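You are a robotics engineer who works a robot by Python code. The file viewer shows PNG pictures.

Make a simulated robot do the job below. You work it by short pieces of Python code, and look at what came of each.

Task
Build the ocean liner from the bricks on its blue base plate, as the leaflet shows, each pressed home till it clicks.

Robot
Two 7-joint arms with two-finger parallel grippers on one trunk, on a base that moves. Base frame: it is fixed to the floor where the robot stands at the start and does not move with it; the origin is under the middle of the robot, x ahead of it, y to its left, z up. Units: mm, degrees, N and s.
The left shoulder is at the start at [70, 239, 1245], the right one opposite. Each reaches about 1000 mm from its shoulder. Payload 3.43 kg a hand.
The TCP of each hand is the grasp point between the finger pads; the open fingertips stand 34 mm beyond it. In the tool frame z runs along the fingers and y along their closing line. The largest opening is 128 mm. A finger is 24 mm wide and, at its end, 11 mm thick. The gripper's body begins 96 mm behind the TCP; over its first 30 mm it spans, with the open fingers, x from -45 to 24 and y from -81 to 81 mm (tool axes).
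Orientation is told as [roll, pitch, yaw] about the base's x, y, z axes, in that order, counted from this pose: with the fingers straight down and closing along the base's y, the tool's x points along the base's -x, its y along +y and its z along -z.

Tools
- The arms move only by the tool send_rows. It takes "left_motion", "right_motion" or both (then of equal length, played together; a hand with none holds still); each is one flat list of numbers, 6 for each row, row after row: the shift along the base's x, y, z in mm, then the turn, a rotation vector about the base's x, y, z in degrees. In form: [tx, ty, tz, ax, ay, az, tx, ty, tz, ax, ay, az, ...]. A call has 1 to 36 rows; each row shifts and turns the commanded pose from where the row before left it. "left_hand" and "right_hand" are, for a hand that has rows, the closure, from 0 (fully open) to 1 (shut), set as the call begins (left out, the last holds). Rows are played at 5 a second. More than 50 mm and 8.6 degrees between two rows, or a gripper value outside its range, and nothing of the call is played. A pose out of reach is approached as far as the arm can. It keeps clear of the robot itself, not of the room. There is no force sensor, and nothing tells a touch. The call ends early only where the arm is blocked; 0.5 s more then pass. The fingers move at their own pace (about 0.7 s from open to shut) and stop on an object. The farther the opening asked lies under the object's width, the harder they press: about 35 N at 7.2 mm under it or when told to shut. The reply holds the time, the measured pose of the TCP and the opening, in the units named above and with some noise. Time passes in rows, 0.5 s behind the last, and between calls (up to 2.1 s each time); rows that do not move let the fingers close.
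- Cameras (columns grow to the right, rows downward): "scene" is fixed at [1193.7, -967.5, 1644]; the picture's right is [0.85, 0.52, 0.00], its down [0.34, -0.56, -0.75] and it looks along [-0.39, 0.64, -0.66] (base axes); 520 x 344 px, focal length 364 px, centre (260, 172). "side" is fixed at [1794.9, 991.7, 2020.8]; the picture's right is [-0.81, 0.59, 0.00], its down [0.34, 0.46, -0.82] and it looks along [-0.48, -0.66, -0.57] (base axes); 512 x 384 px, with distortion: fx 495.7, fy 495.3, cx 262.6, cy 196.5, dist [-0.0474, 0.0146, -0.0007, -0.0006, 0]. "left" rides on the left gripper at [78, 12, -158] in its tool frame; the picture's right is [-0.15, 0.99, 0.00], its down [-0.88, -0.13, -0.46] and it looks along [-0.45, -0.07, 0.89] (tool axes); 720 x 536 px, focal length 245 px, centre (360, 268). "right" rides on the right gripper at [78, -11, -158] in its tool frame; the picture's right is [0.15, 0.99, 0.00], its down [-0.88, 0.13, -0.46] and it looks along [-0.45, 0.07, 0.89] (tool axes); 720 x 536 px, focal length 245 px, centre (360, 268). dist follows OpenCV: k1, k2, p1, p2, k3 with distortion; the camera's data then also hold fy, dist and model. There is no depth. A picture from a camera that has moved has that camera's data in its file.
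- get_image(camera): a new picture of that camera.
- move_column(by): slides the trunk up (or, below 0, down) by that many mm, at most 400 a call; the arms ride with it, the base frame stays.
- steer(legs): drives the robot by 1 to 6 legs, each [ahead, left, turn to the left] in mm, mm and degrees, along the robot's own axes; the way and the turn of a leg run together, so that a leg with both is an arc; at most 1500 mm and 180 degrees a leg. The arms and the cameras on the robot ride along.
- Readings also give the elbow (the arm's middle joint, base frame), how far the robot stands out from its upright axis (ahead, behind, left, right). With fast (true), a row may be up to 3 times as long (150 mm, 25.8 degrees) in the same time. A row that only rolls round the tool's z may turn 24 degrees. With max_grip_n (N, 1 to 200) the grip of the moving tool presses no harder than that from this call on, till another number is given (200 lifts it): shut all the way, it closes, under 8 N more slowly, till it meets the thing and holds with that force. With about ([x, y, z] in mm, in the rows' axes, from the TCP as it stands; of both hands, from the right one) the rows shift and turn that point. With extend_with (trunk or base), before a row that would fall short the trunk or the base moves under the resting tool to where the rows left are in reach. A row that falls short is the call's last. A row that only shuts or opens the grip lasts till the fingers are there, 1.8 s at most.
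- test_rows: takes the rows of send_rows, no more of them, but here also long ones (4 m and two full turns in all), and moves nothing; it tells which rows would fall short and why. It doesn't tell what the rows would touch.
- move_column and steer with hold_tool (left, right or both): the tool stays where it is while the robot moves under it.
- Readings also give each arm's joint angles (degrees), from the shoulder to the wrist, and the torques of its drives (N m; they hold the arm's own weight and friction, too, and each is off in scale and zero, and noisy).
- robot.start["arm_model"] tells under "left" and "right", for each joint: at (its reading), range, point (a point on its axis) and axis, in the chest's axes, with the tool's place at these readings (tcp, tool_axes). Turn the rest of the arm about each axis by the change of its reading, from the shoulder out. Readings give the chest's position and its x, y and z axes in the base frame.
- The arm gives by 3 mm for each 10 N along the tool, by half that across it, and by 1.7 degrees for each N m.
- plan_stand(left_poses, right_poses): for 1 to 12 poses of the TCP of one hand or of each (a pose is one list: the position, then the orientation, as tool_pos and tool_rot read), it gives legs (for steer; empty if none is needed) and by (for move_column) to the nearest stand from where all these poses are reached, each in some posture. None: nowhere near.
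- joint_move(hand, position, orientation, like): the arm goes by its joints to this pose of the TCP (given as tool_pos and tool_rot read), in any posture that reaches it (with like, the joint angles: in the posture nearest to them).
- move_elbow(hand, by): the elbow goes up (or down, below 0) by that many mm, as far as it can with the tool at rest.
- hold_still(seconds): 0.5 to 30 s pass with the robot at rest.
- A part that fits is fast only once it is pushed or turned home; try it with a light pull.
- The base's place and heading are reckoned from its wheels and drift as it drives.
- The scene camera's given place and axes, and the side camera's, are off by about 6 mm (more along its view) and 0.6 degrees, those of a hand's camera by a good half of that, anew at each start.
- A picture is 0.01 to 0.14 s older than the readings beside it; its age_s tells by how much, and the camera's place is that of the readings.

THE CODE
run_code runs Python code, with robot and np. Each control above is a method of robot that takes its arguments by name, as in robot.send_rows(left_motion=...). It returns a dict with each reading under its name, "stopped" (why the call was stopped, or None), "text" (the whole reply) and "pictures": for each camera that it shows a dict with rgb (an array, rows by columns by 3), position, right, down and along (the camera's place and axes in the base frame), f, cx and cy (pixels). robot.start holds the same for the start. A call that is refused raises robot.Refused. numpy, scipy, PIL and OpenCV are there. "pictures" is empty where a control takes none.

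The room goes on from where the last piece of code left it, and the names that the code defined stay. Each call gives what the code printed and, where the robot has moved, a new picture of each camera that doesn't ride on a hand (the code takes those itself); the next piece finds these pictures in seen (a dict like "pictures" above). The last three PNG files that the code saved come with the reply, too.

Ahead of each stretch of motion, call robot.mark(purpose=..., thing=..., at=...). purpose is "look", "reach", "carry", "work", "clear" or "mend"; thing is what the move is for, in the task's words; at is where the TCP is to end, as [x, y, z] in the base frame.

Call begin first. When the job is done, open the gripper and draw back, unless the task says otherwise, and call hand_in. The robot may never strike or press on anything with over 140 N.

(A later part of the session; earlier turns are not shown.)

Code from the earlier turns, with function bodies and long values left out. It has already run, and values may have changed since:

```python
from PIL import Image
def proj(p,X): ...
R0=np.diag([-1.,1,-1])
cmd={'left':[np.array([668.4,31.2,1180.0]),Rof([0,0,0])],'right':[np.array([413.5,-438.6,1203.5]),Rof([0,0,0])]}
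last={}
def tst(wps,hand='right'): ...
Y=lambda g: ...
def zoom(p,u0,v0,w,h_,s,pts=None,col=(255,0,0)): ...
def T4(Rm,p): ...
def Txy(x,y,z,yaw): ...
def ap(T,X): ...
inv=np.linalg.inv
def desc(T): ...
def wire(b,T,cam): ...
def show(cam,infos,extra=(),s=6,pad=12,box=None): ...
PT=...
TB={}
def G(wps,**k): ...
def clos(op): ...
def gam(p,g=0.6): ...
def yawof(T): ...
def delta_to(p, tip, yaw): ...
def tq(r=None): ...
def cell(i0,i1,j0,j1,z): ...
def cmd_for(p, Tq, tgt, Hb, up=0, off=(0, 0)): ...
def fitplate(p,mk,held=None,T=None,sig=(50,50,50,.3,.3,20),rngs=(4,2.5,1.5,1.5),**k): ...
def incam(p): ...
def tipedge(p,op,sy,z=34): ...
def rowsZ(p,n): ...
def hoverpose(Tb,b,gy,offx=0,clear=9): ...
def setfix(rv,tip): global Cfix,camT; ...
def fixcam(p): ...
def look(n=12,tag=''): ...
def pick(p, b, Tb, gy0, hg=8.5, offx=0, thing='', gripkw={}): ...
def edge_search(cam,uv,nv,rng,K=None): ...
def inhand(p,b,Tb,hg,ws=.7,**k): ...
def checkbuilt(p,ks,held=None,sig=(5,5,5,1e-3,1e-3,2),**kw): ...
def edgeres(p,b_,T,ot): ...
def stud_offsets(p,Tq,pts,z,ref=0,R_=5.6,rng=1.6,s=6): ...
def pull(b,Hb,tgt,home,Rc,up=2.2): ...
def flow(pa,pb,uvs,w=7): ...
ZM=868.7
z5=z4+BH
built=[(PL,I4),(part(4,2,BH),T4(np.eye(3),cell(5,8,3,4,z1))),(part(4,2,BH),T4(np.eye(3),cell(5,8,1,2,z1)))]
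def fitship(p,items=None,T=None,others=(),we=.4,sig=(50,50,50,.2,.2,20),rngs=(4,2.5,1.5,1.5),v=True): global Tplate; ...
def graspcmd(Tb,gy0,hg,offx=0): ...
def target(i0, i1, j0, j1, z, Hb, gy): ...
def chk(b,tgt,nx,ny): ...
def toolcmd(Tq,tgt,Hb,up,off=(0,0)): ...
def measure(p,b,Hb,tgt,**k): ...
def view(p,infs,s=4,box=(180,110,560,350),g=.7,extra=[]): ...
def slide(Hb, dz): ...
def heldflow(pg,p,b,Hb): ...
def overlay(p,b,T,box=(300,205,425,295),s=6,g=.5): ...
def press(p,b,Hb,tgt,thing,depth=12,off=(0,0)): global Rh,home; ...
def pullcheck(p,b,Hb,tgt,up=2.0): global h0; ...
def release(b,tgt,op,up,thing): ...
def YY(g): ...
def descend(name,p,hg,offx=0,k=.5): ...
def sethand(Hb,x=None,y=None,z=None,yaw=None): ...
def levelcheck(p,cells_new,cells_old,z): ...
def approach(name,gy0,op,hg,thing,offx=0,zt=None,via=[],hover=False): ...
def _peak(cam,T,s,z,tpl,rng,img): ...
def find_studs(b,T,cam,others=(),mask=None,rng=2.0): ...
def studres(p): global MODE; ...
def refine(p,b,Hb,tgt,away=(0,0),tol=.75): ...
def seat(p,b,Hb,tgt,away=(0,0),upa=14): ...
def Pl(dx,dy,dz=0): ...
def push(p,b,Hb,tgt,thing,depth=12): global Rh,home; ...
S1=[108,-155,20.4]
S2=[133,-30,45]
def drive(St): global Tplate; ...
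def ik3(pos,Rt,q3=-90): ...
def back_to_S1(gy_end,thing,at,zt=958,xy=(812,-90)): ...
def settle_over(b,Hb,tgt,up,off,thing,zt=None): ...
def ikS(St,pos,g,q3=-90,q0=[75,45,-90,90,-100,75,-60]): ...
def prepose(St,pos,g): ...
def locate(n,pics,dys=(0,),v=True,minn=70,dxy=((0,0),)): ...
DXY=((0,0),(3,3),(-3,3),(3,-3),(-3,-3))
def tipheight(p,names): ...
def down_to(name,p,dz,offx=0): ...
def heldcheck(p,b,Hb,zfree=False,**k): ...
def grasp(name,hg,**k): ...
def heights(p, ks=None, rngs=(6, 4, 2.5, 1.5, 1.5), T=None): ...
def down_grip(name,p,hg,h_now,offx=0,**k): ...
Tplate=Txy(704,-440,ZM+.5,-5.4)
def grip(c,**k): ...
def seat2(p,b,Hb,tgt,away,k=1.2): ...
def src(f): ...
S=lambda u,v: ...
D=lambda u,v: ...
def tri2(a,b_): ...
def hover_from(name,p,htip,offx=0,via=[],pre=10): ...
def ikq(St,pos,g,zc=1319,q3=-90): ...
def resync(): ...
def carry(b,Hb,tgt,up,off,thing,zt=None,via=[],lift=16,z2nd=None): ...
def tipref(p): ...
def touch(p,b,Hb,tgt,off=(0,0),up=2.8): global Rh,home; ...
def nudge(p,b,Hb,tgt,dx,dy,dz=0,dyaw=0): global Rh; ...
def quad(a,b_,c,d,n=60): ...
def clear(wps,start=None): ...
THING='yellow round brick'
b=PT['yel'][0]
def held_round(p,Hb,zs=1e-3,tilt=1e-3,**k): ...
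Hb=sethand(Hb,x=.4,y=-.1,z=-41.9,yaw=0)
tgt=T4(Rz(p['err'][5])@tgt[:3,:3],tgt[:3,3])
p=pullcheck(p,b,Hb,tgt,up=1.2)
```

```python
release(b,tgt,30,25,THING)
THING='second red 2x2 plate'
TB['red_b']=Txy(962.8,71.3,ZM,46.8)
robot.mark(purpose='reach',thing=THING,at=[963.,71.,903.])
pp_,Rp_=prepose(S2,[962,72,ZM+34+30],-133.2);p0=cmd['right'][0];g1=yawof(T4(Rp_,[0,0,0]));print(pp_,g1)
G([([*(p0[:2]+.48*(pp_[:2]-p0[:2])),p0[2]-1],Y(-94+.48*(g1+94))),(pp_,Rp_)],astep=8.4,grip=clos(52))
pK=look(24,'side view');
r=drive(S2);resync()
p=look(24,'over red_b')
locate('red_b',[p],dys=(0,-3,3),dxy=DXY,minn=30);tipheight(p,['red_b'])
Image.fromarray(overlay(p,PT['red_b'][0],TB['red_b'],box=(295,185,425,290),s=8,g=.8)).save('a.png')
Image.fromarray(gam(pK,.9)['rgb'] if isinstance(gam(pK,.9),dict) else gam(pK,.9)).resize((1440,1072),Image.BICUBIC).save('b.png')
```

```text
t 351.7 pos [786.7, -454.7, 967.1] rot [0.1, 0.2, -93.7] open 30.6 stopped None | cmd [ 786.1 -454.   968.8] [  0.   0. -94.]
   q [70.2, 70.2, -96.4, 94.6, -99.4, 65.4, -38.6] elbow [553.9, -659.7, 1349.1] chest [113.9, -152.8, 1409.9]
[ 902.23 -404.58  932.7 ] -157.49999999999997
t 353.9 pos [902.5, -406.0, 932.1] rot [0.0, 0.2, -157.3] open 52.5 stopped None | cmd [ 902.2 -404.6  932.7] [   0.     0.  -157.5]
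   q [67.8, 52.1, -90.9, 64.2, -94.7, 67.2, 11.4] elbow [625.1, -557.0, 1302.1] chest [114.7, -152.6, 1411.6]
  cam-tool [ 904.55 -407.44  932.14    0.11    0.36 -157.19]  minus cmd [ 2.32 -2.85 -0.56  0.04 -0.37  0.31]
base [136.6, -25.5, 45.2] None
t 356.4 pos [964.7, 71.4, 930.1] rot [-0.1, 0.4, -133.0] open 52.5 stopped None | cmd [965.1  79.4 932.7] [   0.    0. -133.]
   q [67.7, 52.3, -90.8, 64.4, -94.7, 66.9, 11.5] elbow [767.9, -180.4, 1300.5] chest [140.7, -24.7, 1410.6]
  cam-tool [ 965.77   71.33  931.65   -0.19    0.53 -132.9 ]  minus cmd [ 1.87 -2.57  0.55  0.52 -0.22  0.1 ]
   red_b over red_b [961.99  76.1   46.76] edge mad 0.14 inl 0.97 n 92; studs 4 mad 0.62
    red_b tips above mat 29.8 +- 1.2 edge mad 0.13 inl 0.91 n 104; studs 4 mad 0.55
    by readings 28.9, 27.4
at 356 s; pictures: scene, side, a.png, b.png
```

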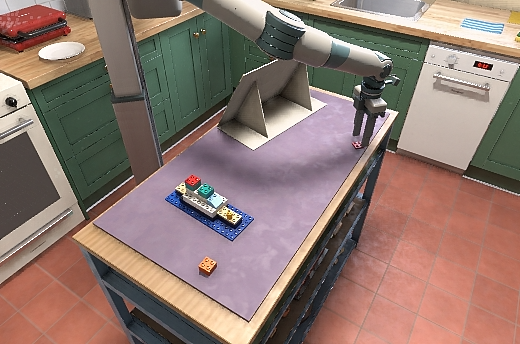

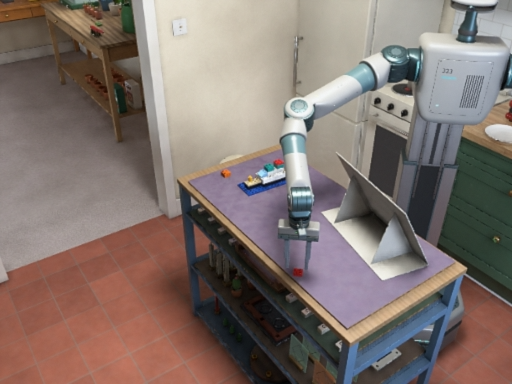

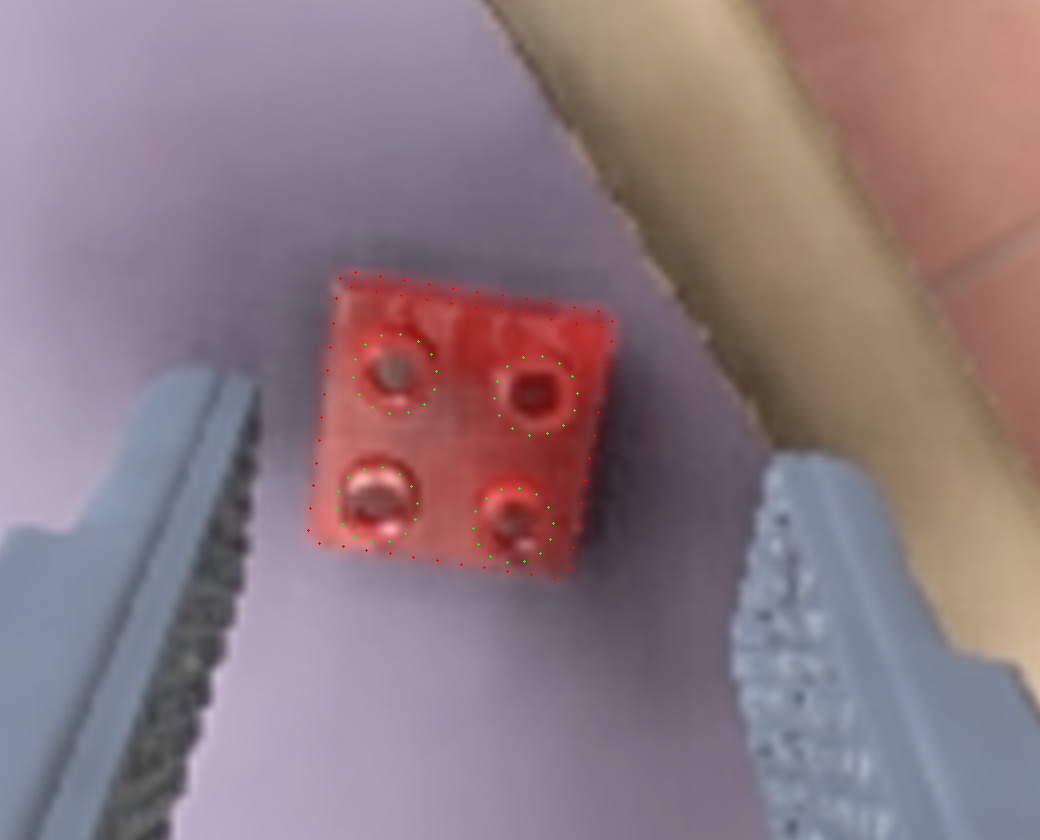

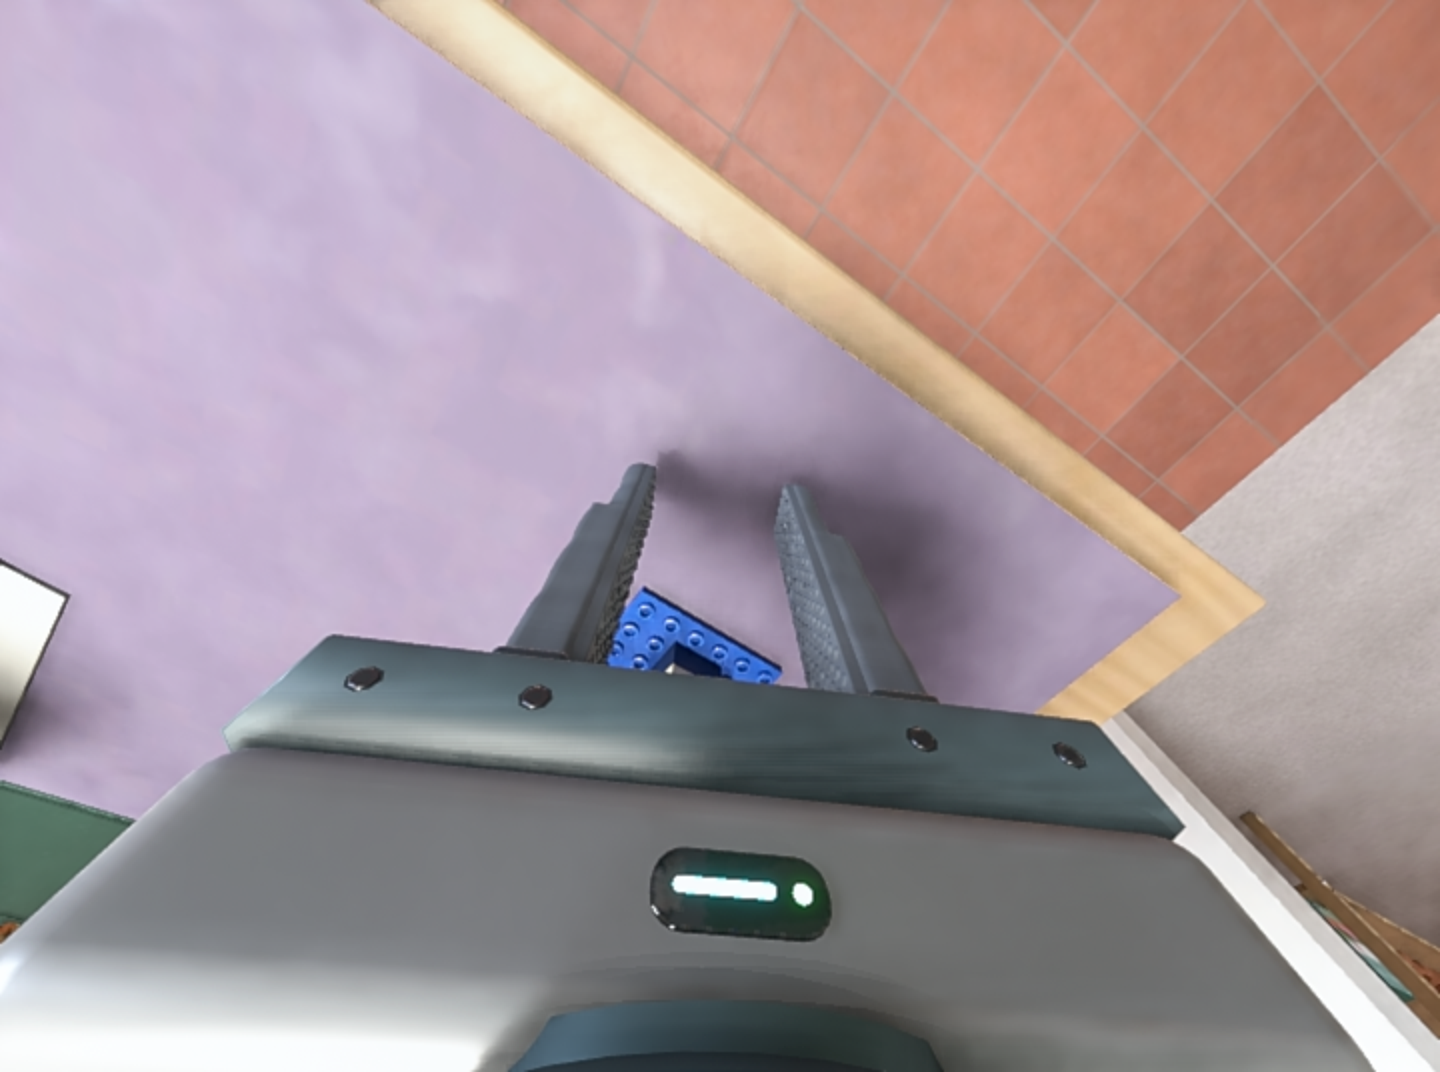

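```python
pL2=p
p=down_to('red_b',p,28.3)
locate('red_b',[p],dys=(0,),minn=30);tipheight(p,['red_b']);print(tq(pL2['r']),tq(p['r']))
print('in tool',desc(T4(R0,[0,0,0])@inv(p['T'])@TB['red_b']))
Image.fromarray(overlay(p,PT['red_b'][0],TB['red_b'],box=(305,205,415,290),s=9,g=.7)).save('a.png')
```

```text
t 357.3 pos [961.2, 74.4, 903.8] rot [-0.2, 0.4, -133.4] open 52.5 stopped None | cmd [960.   78.4 902.8] [   0.     0.  -133.3]
   q [65.4, 50.3, -90.8, 61.6, -94.8, 64.7, 11.4] elbow [766.9, -169.8, 1288.7] chest [142.1, -24.1, 1410.6]
  cam-tool [ 961.53   75.23  904.89   -0.15    0.43 -133.37]  minus cmd [ 1.55 -3.13  2.09  0.42 -0.19 -0.03]
   red_b down red_b [961.36  75.79  47.39] edge mad 0.11 inl 0.97 n 89; studs 4 mad 0.59
    red_b tips above mat 1.7 +- 1.0 edge mad 0.20 inl 0.87 n 106; studs 4 mad 0.48
    by readings 2.2, 1.1
[24.23, 5.99, 9.34, -0.48, 0.09, -0.05, -0.06] [24.17, 6.79, 8.68, -0.27, 0.04, -0.12, 0.0]
in tool [  -0.01   -0.41  -36.19   -0.15    0.43 -179.24]
at 357 s; pictures: scene, side, a.png
```

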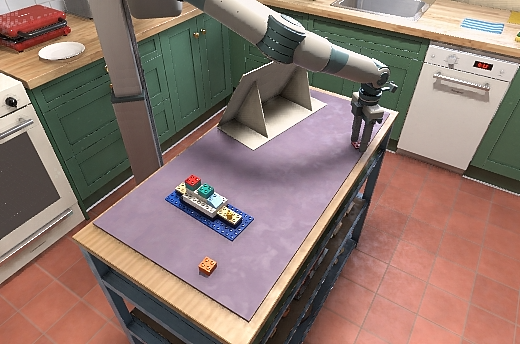

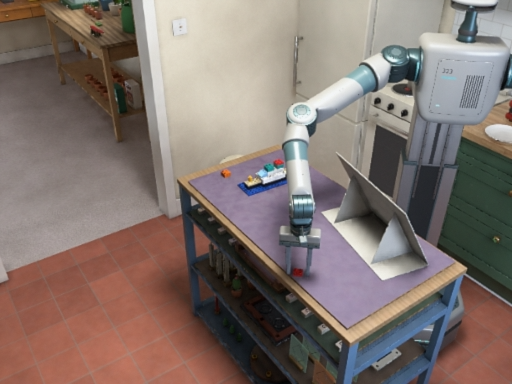

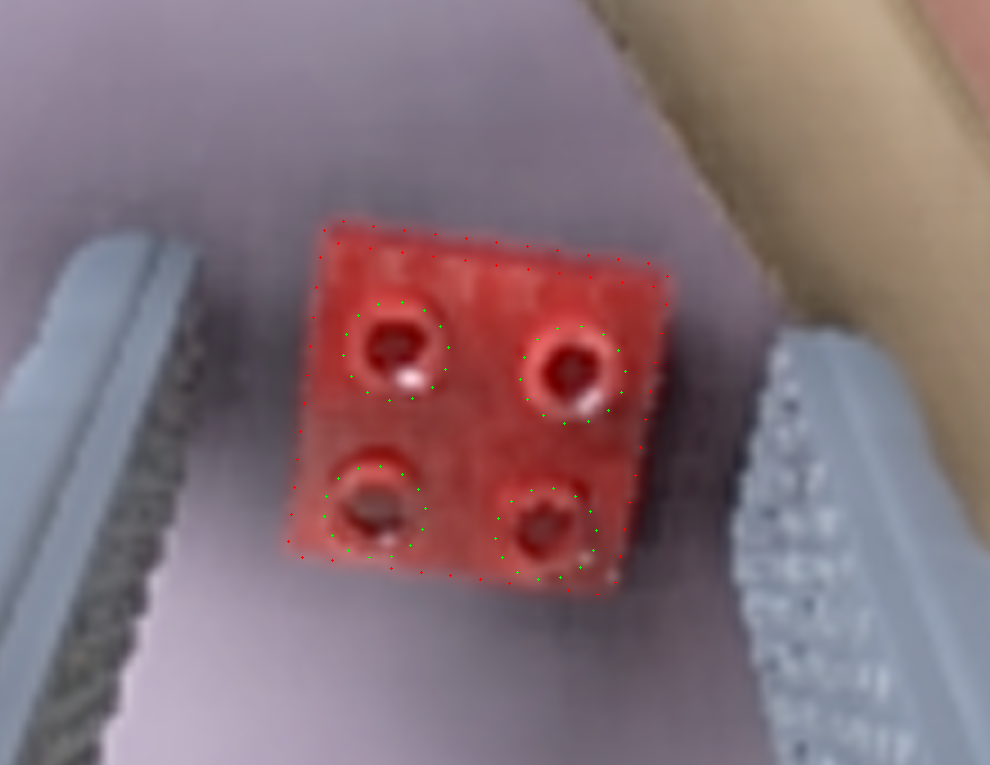

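```python
c=cmd['right'][0]-[0,0,1.1];G([(c,None)])
p,b,Hb,ih,H2=grasp('red_b',.6)
H3,_=heldcheck(p,b,Hb,True,nobottom=False);tipheight(p,['red_b']);pG2=p
Image.fromarray(overlay(p,b,p['T']@Hb,box=(305,205,415,290),s=9,g=.7)).save('a.png')
```

```text
t 357.9 pos [961.7, 76.9, 903.9] rot [0.0, 0.5, -133.5] open 52.5 stopped None | cmd [960.   78.4 901.7] [   0.     0.  -133.3]
   q [65.3, 50.1, -90.8, 61.4, -94.9, 64.6, 11.4] elbow [767.3, -168.5, 1286.2] chest [141.7, -24.2, 1410.6]
t 358.9 pos [961.4, 77.4, 904.4] rot [0.1, 0.2, -133.4] open 30.7 stopped None | cmd [960.   78.4 901.7] [   0.     0.  -133.3]
   q [65.4, 50.0, -90.9, 61.4, -94.9, 64.8, 11.5] elbow [770.2, -164.5, 1284.1] chest [141.6, -24.3, 1410.6]
  cam-tool [ 960.63   76.71  903.74    0.03    0.35 -133.38]  minus cmd [ 0.65 -1.65  2.04  0.23 -0.26 -0.03]
  in hand [ -0.36  -0.24 -34.6   -0.     0.   179.83] edge mad 0.40 inl 0.67 n 39; studs 2 mad 0.44
  held now [ -1.05  -0.32 -32.8    0.     0.   179.94] edge mad 0.23 inl 0.83 n 35; studs 1 mad 0.28
  held now [ -0.43  -0.24 -33.95   0.     0.   179.84] edge mad 0.16 inl 0.72 n 58; studs 2 mad 0.42
    red_b tips above mat -0.2 +- 1.4 edge mad 0.14 inl 0.68 n 59; studs 1 mad 0.15
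    by readings 1.0, 1.7
at 359 s; pictures: scene, side, a.png
```

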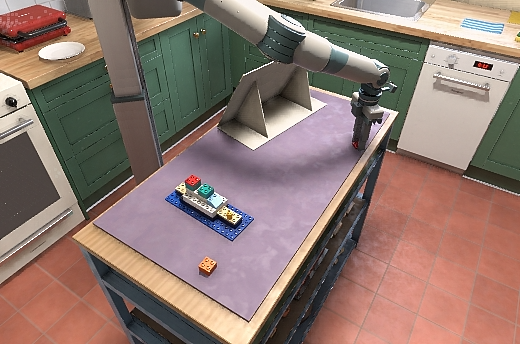

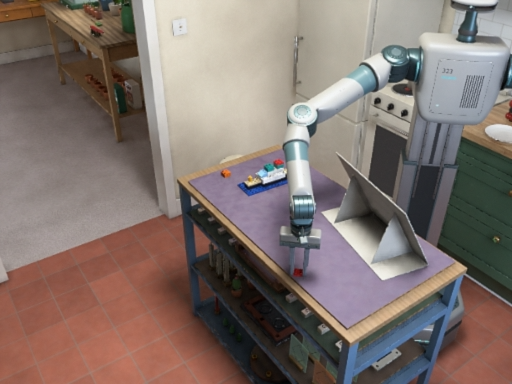

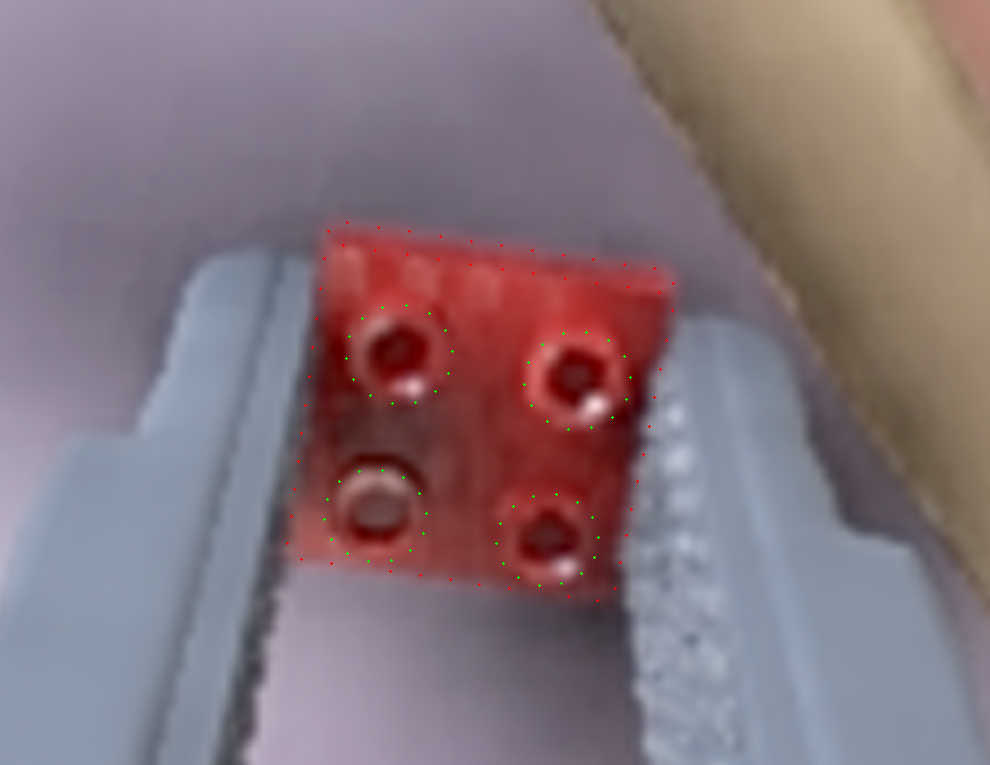

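```python
Hb=sethand(Hb,x=-.3,y=-.17,z=-34.6,yaw=179.9)
tgt=target(7,8,2,3,z5,Hb,-184.3);chk(b,tgt,2,2)
pc,Rc=toolcmd(Txy(*Tplate[:2,3],ZM+.8,desc(Tplate)[5]),tgt,Hb,0,(0,0));print(pc)
pp_,Rp_=prepose(S1,[738,-426,1008],-184.3);p0=cmd['right'][0];print(pp_)
wp=[(p0+[0,0,5],None),(p0+[0,0,18],None),(p0+[-10,-6,46],None),(pp_,Rp_)]
cur=np.array(last['r']['robot x, y, heading']);dr=[]
for s_ in np.linspace(.1,1,10):
    st=cur+s_*(np.array(S1)-cur);M=Txy(st[0],st[1],0,st[2])@inv(Txy(cur[0],cur[1],0,cur[2]));dr.append((ap(M,pp_),M[:3,:3]@Rp_))
clear(wp+dr)
robot.mark(purpose='carry',thing=THING,at=[float(v) for v in pc])
G(wp,astep=8.4)
pM=look(8,'mid');heldcheck(pM,b,Hb,False,nobottom=False)
r=drive(S1);resync()
p=look(24,'back');fitship(p,others=[(b,p['T']@Hb)],rngs=(10,8,6,4,2));measure(p,b,Hb,tgt)
H3,_=heldcheck(p,b,Hb,True,nobottom=False);H4,_=heldcheck(p,b,Hb,False,nobottom=False)
Image.fromarray(overlay(p,b,p['T']@Hb,box=(305,205,415,290),s=9,g=.8)).save('b.png')
view(p,[p['iq']],s=3,box=(160,50,560,350),extra=[wire(b,p['T']@H3,p)])
```

```text
[ 699.9  -440.06  987.6 ]
[ 822.17   -7.35 1008.  ]
{'slab': (74, [822.0, -7.0, 1008.0]), 'cam': (163, [822.0, -7.0, 1008.0]), 'wrist': (95, [822.0, -7.0, 1008.0]), 'fingers': (120, [822.0, -7.0, 1008.0])}
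t 361.0 pos [823.0, -8.3, 1010.5] rot [0.1, 0.6, -159.3] open 30.7 stopped None | cmd [ 822.2   -7.4 1008. ] [   0.     0.  -159.5]
   q [68.0, 73.0, -89.1, 108.2, -103.4, 72.8, 61.9] elbow [741.2, -323.3, 1351.2] chest [140.1, -24.6, 1410.2]
  cam-tool [ 822.31   -9.03 1010.36    0.11    0.56 -159.33]  minus cmd [ 0.14 -1.67  2.36  0.1  -0.57  0.17]
  held now [ -0.23  -0.07 -34.6    0.    -0.   179.84] edge mad 0.11 inl 0.80 n 56; studs 1 mad 0.14
base [108.0, -160.9, 20.5] None
t 363.5 pos [736.2, -429.1, 1010.6] rot [0.2, 0.5, 176.0] open 30.7 stopped None | cmd [ 738.5 -430.8 1008. ] [  0.    0.  175.8]
   q [67.9, 73.1, -89.1, 108.3, -103.4, 72.7, 62.0] elbow [534.7, -681.6, 1352.6] chest [110.5, -158.3, 1410.2]
  cam-tool [ 736.71 -428.73 1009.93    0.09    0.59  176.1 ]  minus cmd [ 1.31 -2.13 -1.67 -0.13 -0.58  0.3 ]
  ship [ 703.36 -440.8   870.38   -0.03    0.06   -4.29] edge mad 0.24 inl 0.88 n 768; studs 42 mad 0.24
  ship [ 703.36 -440.8   870.38   -0.02    0.06   -4.29] edge mad 0.23 inl 0.91 n 749; studs 42 mad 0.24
  PART-TARGET (plate axes) [32.89 14.6  22.49 -0.06 -0.65  0.29]  z if seated -61.49  tq [16.53, 8.27, 10.15, 1.31, 0.0, 0.03, -0.04]
  held now [  0.18   0.02 -35.43   0.    -0.   179.81] edge mad 0.16 inl 0.89 n 53; studs 2 mad 0.29
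  held now [ -0.13   0.   -34.6    0.    -0.   179.76] edge mad 0.20 inl 0.88 n 52; studs 2 mad 0.27
at 363 s; pictures: scene, side, b.png, a.png
```

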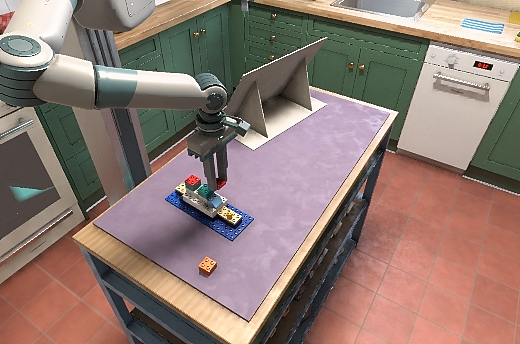

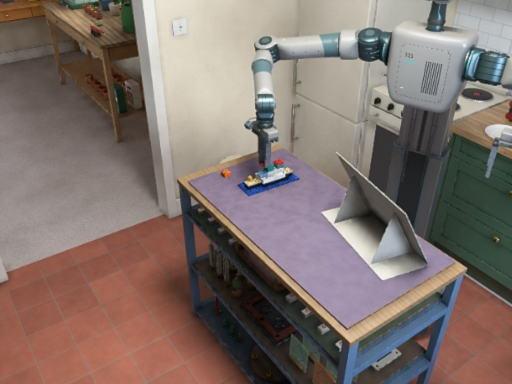

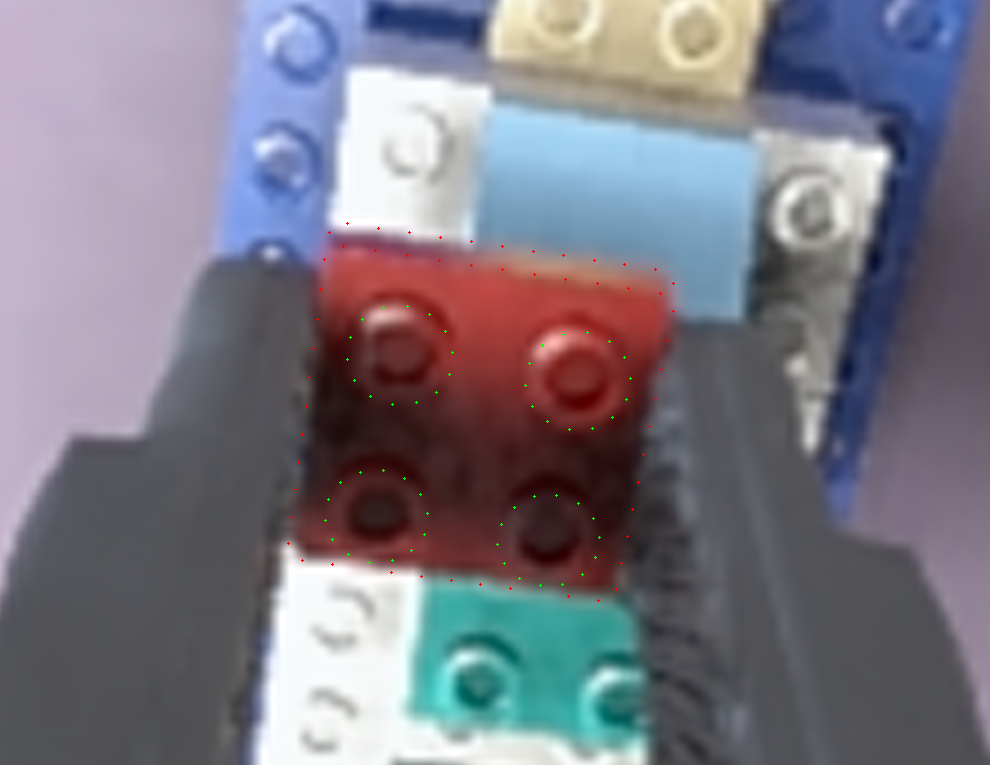

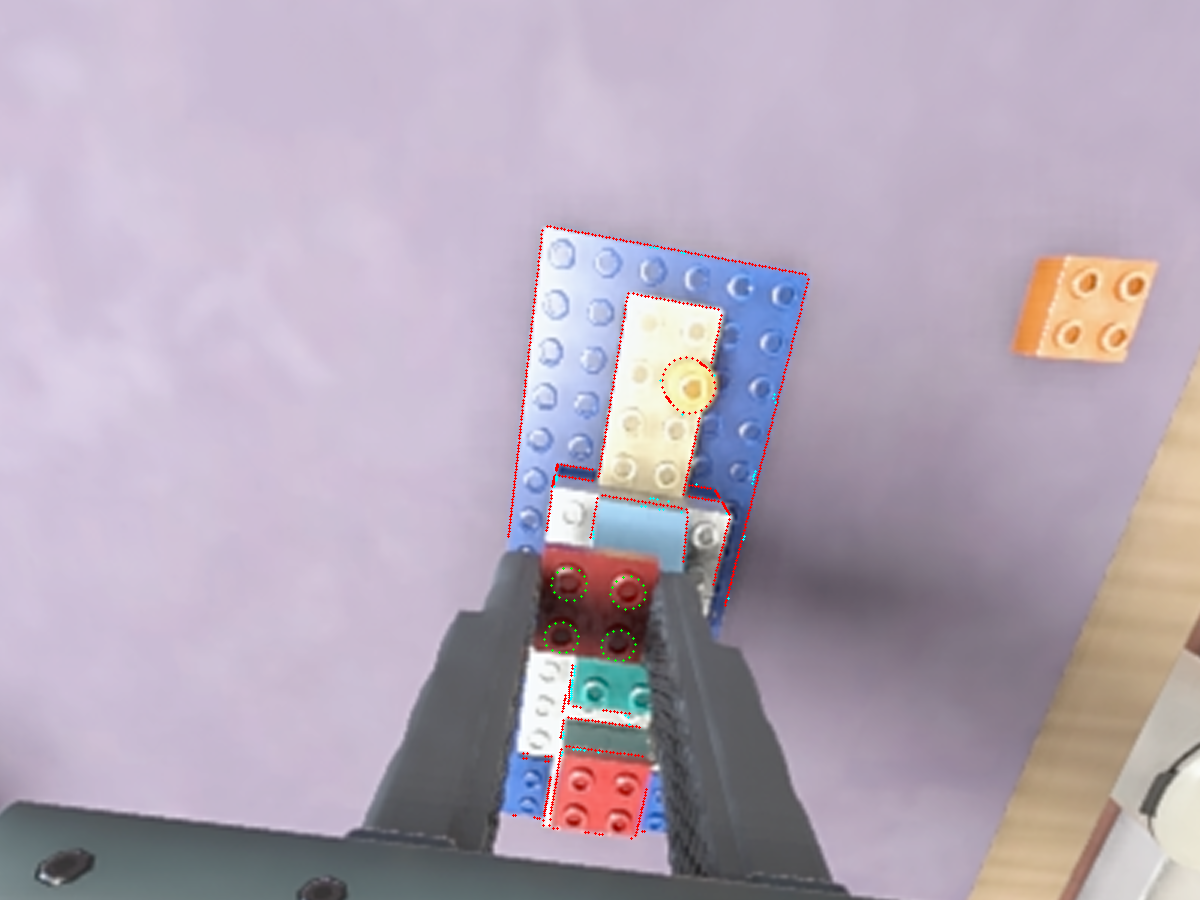

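```python
Hb=sethand(Hb,x=-.22,y=-.1,z=-34.6,yaw=179.85);Tq=p['Tq']
p1,Rc=cmd_for(p,Tq,tgt,Hb,up=16,off=(5,2));pc,_=cmd_for(p,Tq,tgt,Hb,up=8.3,off=(.5,0))
G([(p1,Rc,20),(pc,Rc,5),(pc,Rc),(pc,Rc)]);p=look(24,'near');fitship(p,others=[(b,p['T']@Hb)],rngs=(6,4,2));measure(p,b,Hb,tgt)
H4,_=heldcheck(p,b,Hb,False,nobottom=False)
Image.fromarray(overlay(p,b,p['T']@Hb,box=(305,205,415,290),s=9,g=.8)).save('b.png')
```

```text
t 365.0 pos [702.7, -440.3, 995.6] rot [0.1, 0.5, 176.0] open 30.7 stopped None | cmd [ 702.1 -438.7  997.4] [  0.    0.  175.6]
   q [65.0, 76.2, -89.9, 113.1, -106.2, 70.1, 64.5] elbow [513.7, -699.5, 1355.6] chest [108.9, -159.8, 1411.5]
  cam-tool [ 702.76 -441.51  995.46    0.13    0.72  176.06]  minus cmd [ 0.69 -2.83 -1.99 -0.18 -0.71  0.49]
  ship [ 703.37 -441.67  869.14   -0.12    0.03   -4.3 ] edge mad 0.24 inl 0.89 n 842; studs 53 mad 0.27
  ship [ 703.37 -441.67  869.14   -0.12    0.03   -4.29] edge mad 0.23 inl 0.91 n 836; studs 53 mad 0.27
  PART-TARGET (plate axes) [-0.01 -0.05  9.22 -0.01 -0.75  0.2 ]  z if seated 9.25  tq [14.52, 8.05, 10.03, 1.09, 0.13, 0.09, -0.05]
  held now [  0.11  -0.06 -34.6   -0.     0.   179.79] edge mad 0.27 inl 0.56 n 50; studs 2 mad 0.20
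at 365 s; pictures: scene, side, b.png
```

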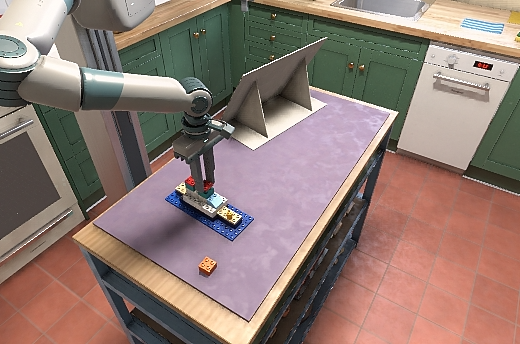

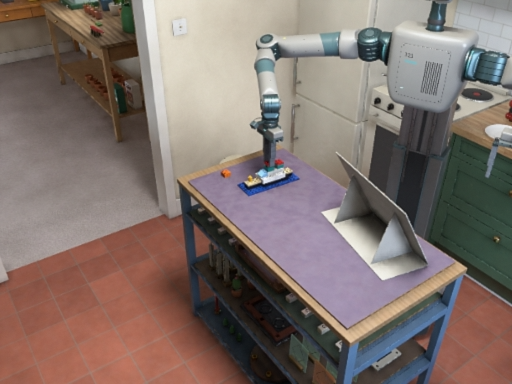

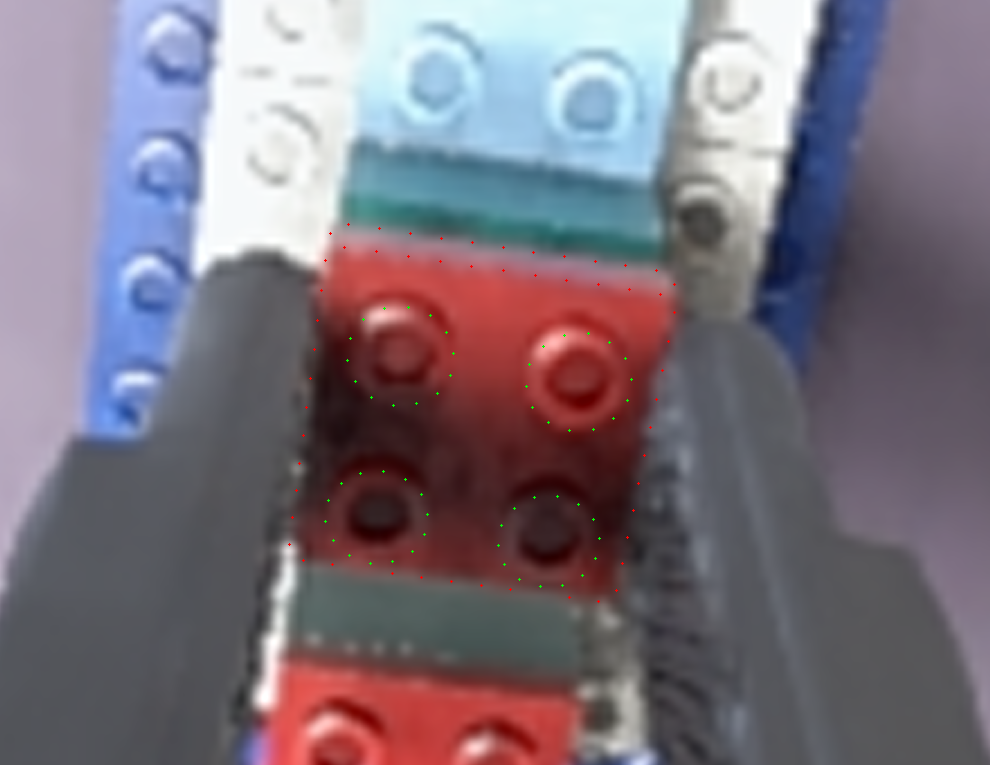

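```python
p=touch(p,b,Hb,tgt,off=(0.2,-0.55))
```

```text
t 366.3 pos [702.2, -441.9, 989.9] rot [0.2, 0.4, 175.5] open 30.7 stopped None | cmd [ 702.2 -439.2  991. ] [  0.    0.  175.4]
   q [64.4, 76.0, -90.0, 112.4, -106.3, 69.5, 64.6] elbow [515.2, -699.1, 1355.3] chest [108.4, -159.3, 1411.6]
  cam-tool [ 702.84 -441.28  989.48    0.04    0.54  175.58]  minus cmd [ 0.6  -2.07 -1.55 -0.08 -0.54  0.22]
  ship [ 703.16 -441.14  868.59   -0.07    0.     -4.32] edge mad 0.22 inl 0.89 n 830; studs 50 mad 0.29
  PART-TARGET (plate axes) [ 0.23 -0.19  3.79  0.03 -0.55 -0.26]  z if seated 3.31  tq [12.89, 8.86, 9.17, 0.02, -0.26, 0.06, -0.09]
at 366 s; pictures: scene, side
```

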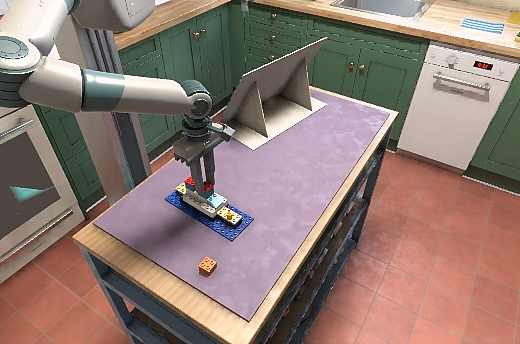

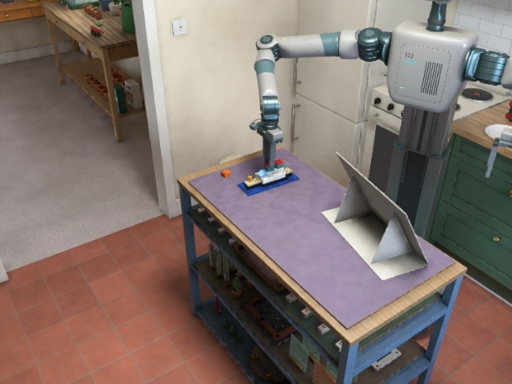

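```python
p=push(p,b,Hb,tgt,THING,depth=9.5)
H4,_=heldcheck(p,b,Hb,False,nobottom=False)
Image.fromarray(overlay(p,b,p['Tq']@tgt,box=(305,205,415,320),s=8,g=.8)).save('b.png')
```

```text
t 367.6 pos [702.8, -441.3, 986.2] rot [0.3, 0.4, 175.4] open 30.7 stopped None | cmd [ 702.2 -439.2  978.7] [  0.    0.  175.4]
   q [63.9, 75.5, -89.9, 111.6, -106.5, 69.2, 64.4] elbow [516.0, -697.8, 1347.1] chest [106.8, -157.9, 1410.7]
  cam-tool [ 703.33 -441.45  987.55    0.26    0.52  175.55]  minus cmd [ 1.09 -2.24  8.82 -0.3  -0.5   0.19]
  ship [ 703.54 -441.57  870.06   -0.08    0.08   -4.3 ] edge mad 0.24 inl 0.87 n 845; studs 53 mad 0.30
  PART-TARGET (plate axes) [ 0.21 -0.07  0.39 -0.18 -0.6  -0.29]  z if seated -0.09  tq [6.76, 5.95, 3.28, -0.26, -0.2, -0.73, 0.01]
  held now [  -0.63   -0.04  -34.6     0.      0.   -179.86] edge mad 0.31 inl 0.77 n 39; studs 2 mad 0.62
at 368 s; pictures: scene, side, b.png
```

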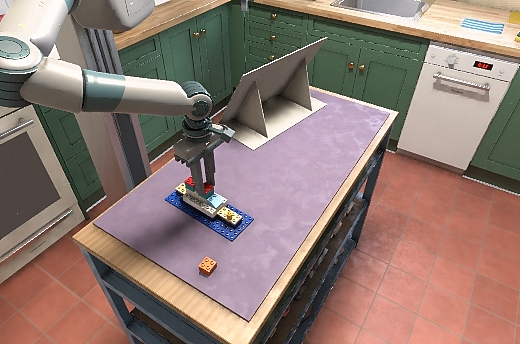

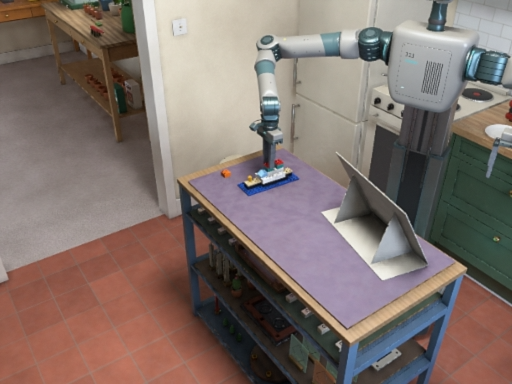

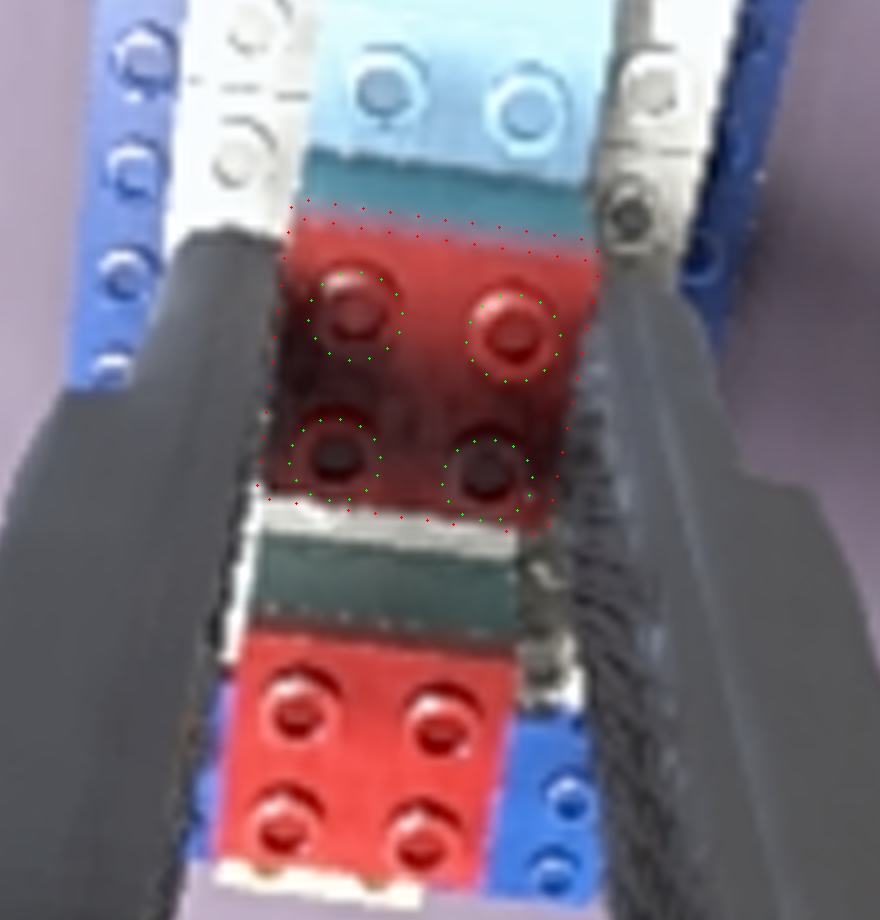

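```python
p=pullcheck(p,b,Hb,tgt,up=1.6)
tst([(cmd['right'][0]+[0,0,25],cmd['right'][1]),(np.array([640,-610,1015.]),cmd['right'][1])])
```

```text
t 369.1 pos [703.8, -440.3, 987.2] rot [0.3, 0.4, 175.5] open 30.7 stopped None | cmd [ 702.2 -439.2  988.5] [  0.    0.  175.4]
   q [63.9, 75.7, -89.7, 112.2, -106.7, 69.4, 64.9] elbow [517.5, -694.1, 1348.8] chest [110.3, -159.7, 1410.5]
  cam-tool [ 703.8  -440.91  987.66    0.2     0.5   175.57]  minus cmd [ 1.56 -1.7  -0.86 -0.24 -0.49  0.21]
  ship [ 704.02 -440.92  870.18   -0.06    0.08   -4.3 ] edge mad 0.22 inl 0.87 n 843; studs 52 mad 0.29
  PART-TARGET (plate axes) [ 0.19 -0.11  0.39 -0.15 -0.58 -0.28]  z if seated -0.01  tq [15.84, 9.09, 10.25, 1.59, 0.06, 0.01, 0.03]
every row is in reach
at 369 s; pictures: scene, side
```

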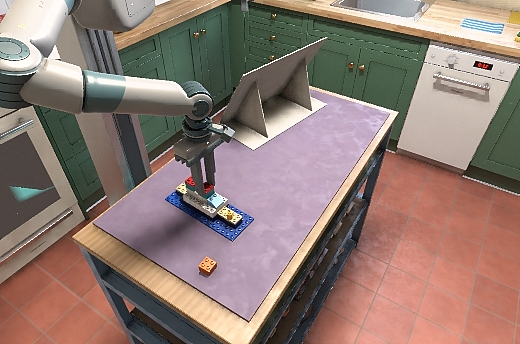

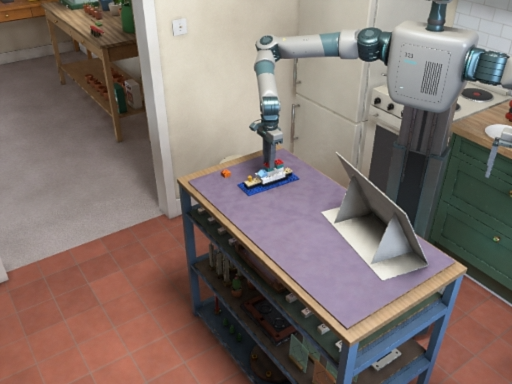

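```python
built.append((b,tgt));p0=cmd['right'][0];pe=np.array([635,-615,1018.])
robot.mark(purpose='clear',thing='ocean liner',at=[float(v) for v in pe])
G(rowsZ(p0,1)+[(p0+[0,0,3],None),(p0+[0,0,26],None,16),(p0+[-6,-16,34],None),(pe,None)]+rowsZ(pe,1),grip=clos(80))
p=look(32,'final');fitship(p,rngs=(8,6,4,2,1.5));heights(p)
uv=proj(p,ap(p['Tq'],np.array([[x,y,z] for x in(-130,130) for y in(-50,50) for z in(0,95)],float)));u0,v0=np.floor(uv.min(0));u1,v1=uv.max(0);print(u0,v0,u1,v1)
Z=zoom(gam(p,.85),u0,v0,u1-u0,v1-v0,4.5)
Image.fromarray(np.ascontiguousarray(np.rot90(Z,-1))).save('a.png')
Image.fromarray(np.ascontiguousarray(np.rot90(show(gam(p,.85),[p['iq']],[],s=4,box=(int(u0),int(max(v0,0)),int(u1),int(v1))),-1))).save('b.png')
```

```text
t 372.3 pos [636.1, -618.0, 1014.9] rot [0.2, 0.4, 175.5] open 79.7 stopped None | cmd [ 635. -615. 1018.] [  0.    0.  175.4]
   q [62.8, 98.3, -93.5, 113.1, -99.5, 60.3, 42.4] elbow [381.9, -774.0, 1422.1] chest [109.3, -159.4, 1410.4]
  cam-tool [ 635.68 -618.44 1016.16    0.15    0.42  175.57]  minus cmd [ 0.68 -3.44 -1.84 -0.18 -0.41  0.21]
  ship [ 702.12 -442.02  869.46   -0.2     0.14   -4.33] edge mad 0.15 inl 0.85 n 1086; studs 50 mad 0.22
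  heights 0: -0.1(0.1,22) 7: 0.3(0.2,4) 8: 0.2(0.3,4) 10: -0.4(0.3,3) 11: -0.5(0.4,2) 12: -0.3(0.3,2) 14: 0.2(0.3,2) 15: 0.2(0.4,1) 18: -0.2(0.2,4) 19: 0.2(0.3,1) 20: 0.1(0.2,4) | edge mad 0.16 inl 0.84 n 1087; studs 50 mad 0.23
-32.0 -148.0 254.5084924981408 295.6773700542036
at 372 s; pictures: scene, side, a.png, b.png
```

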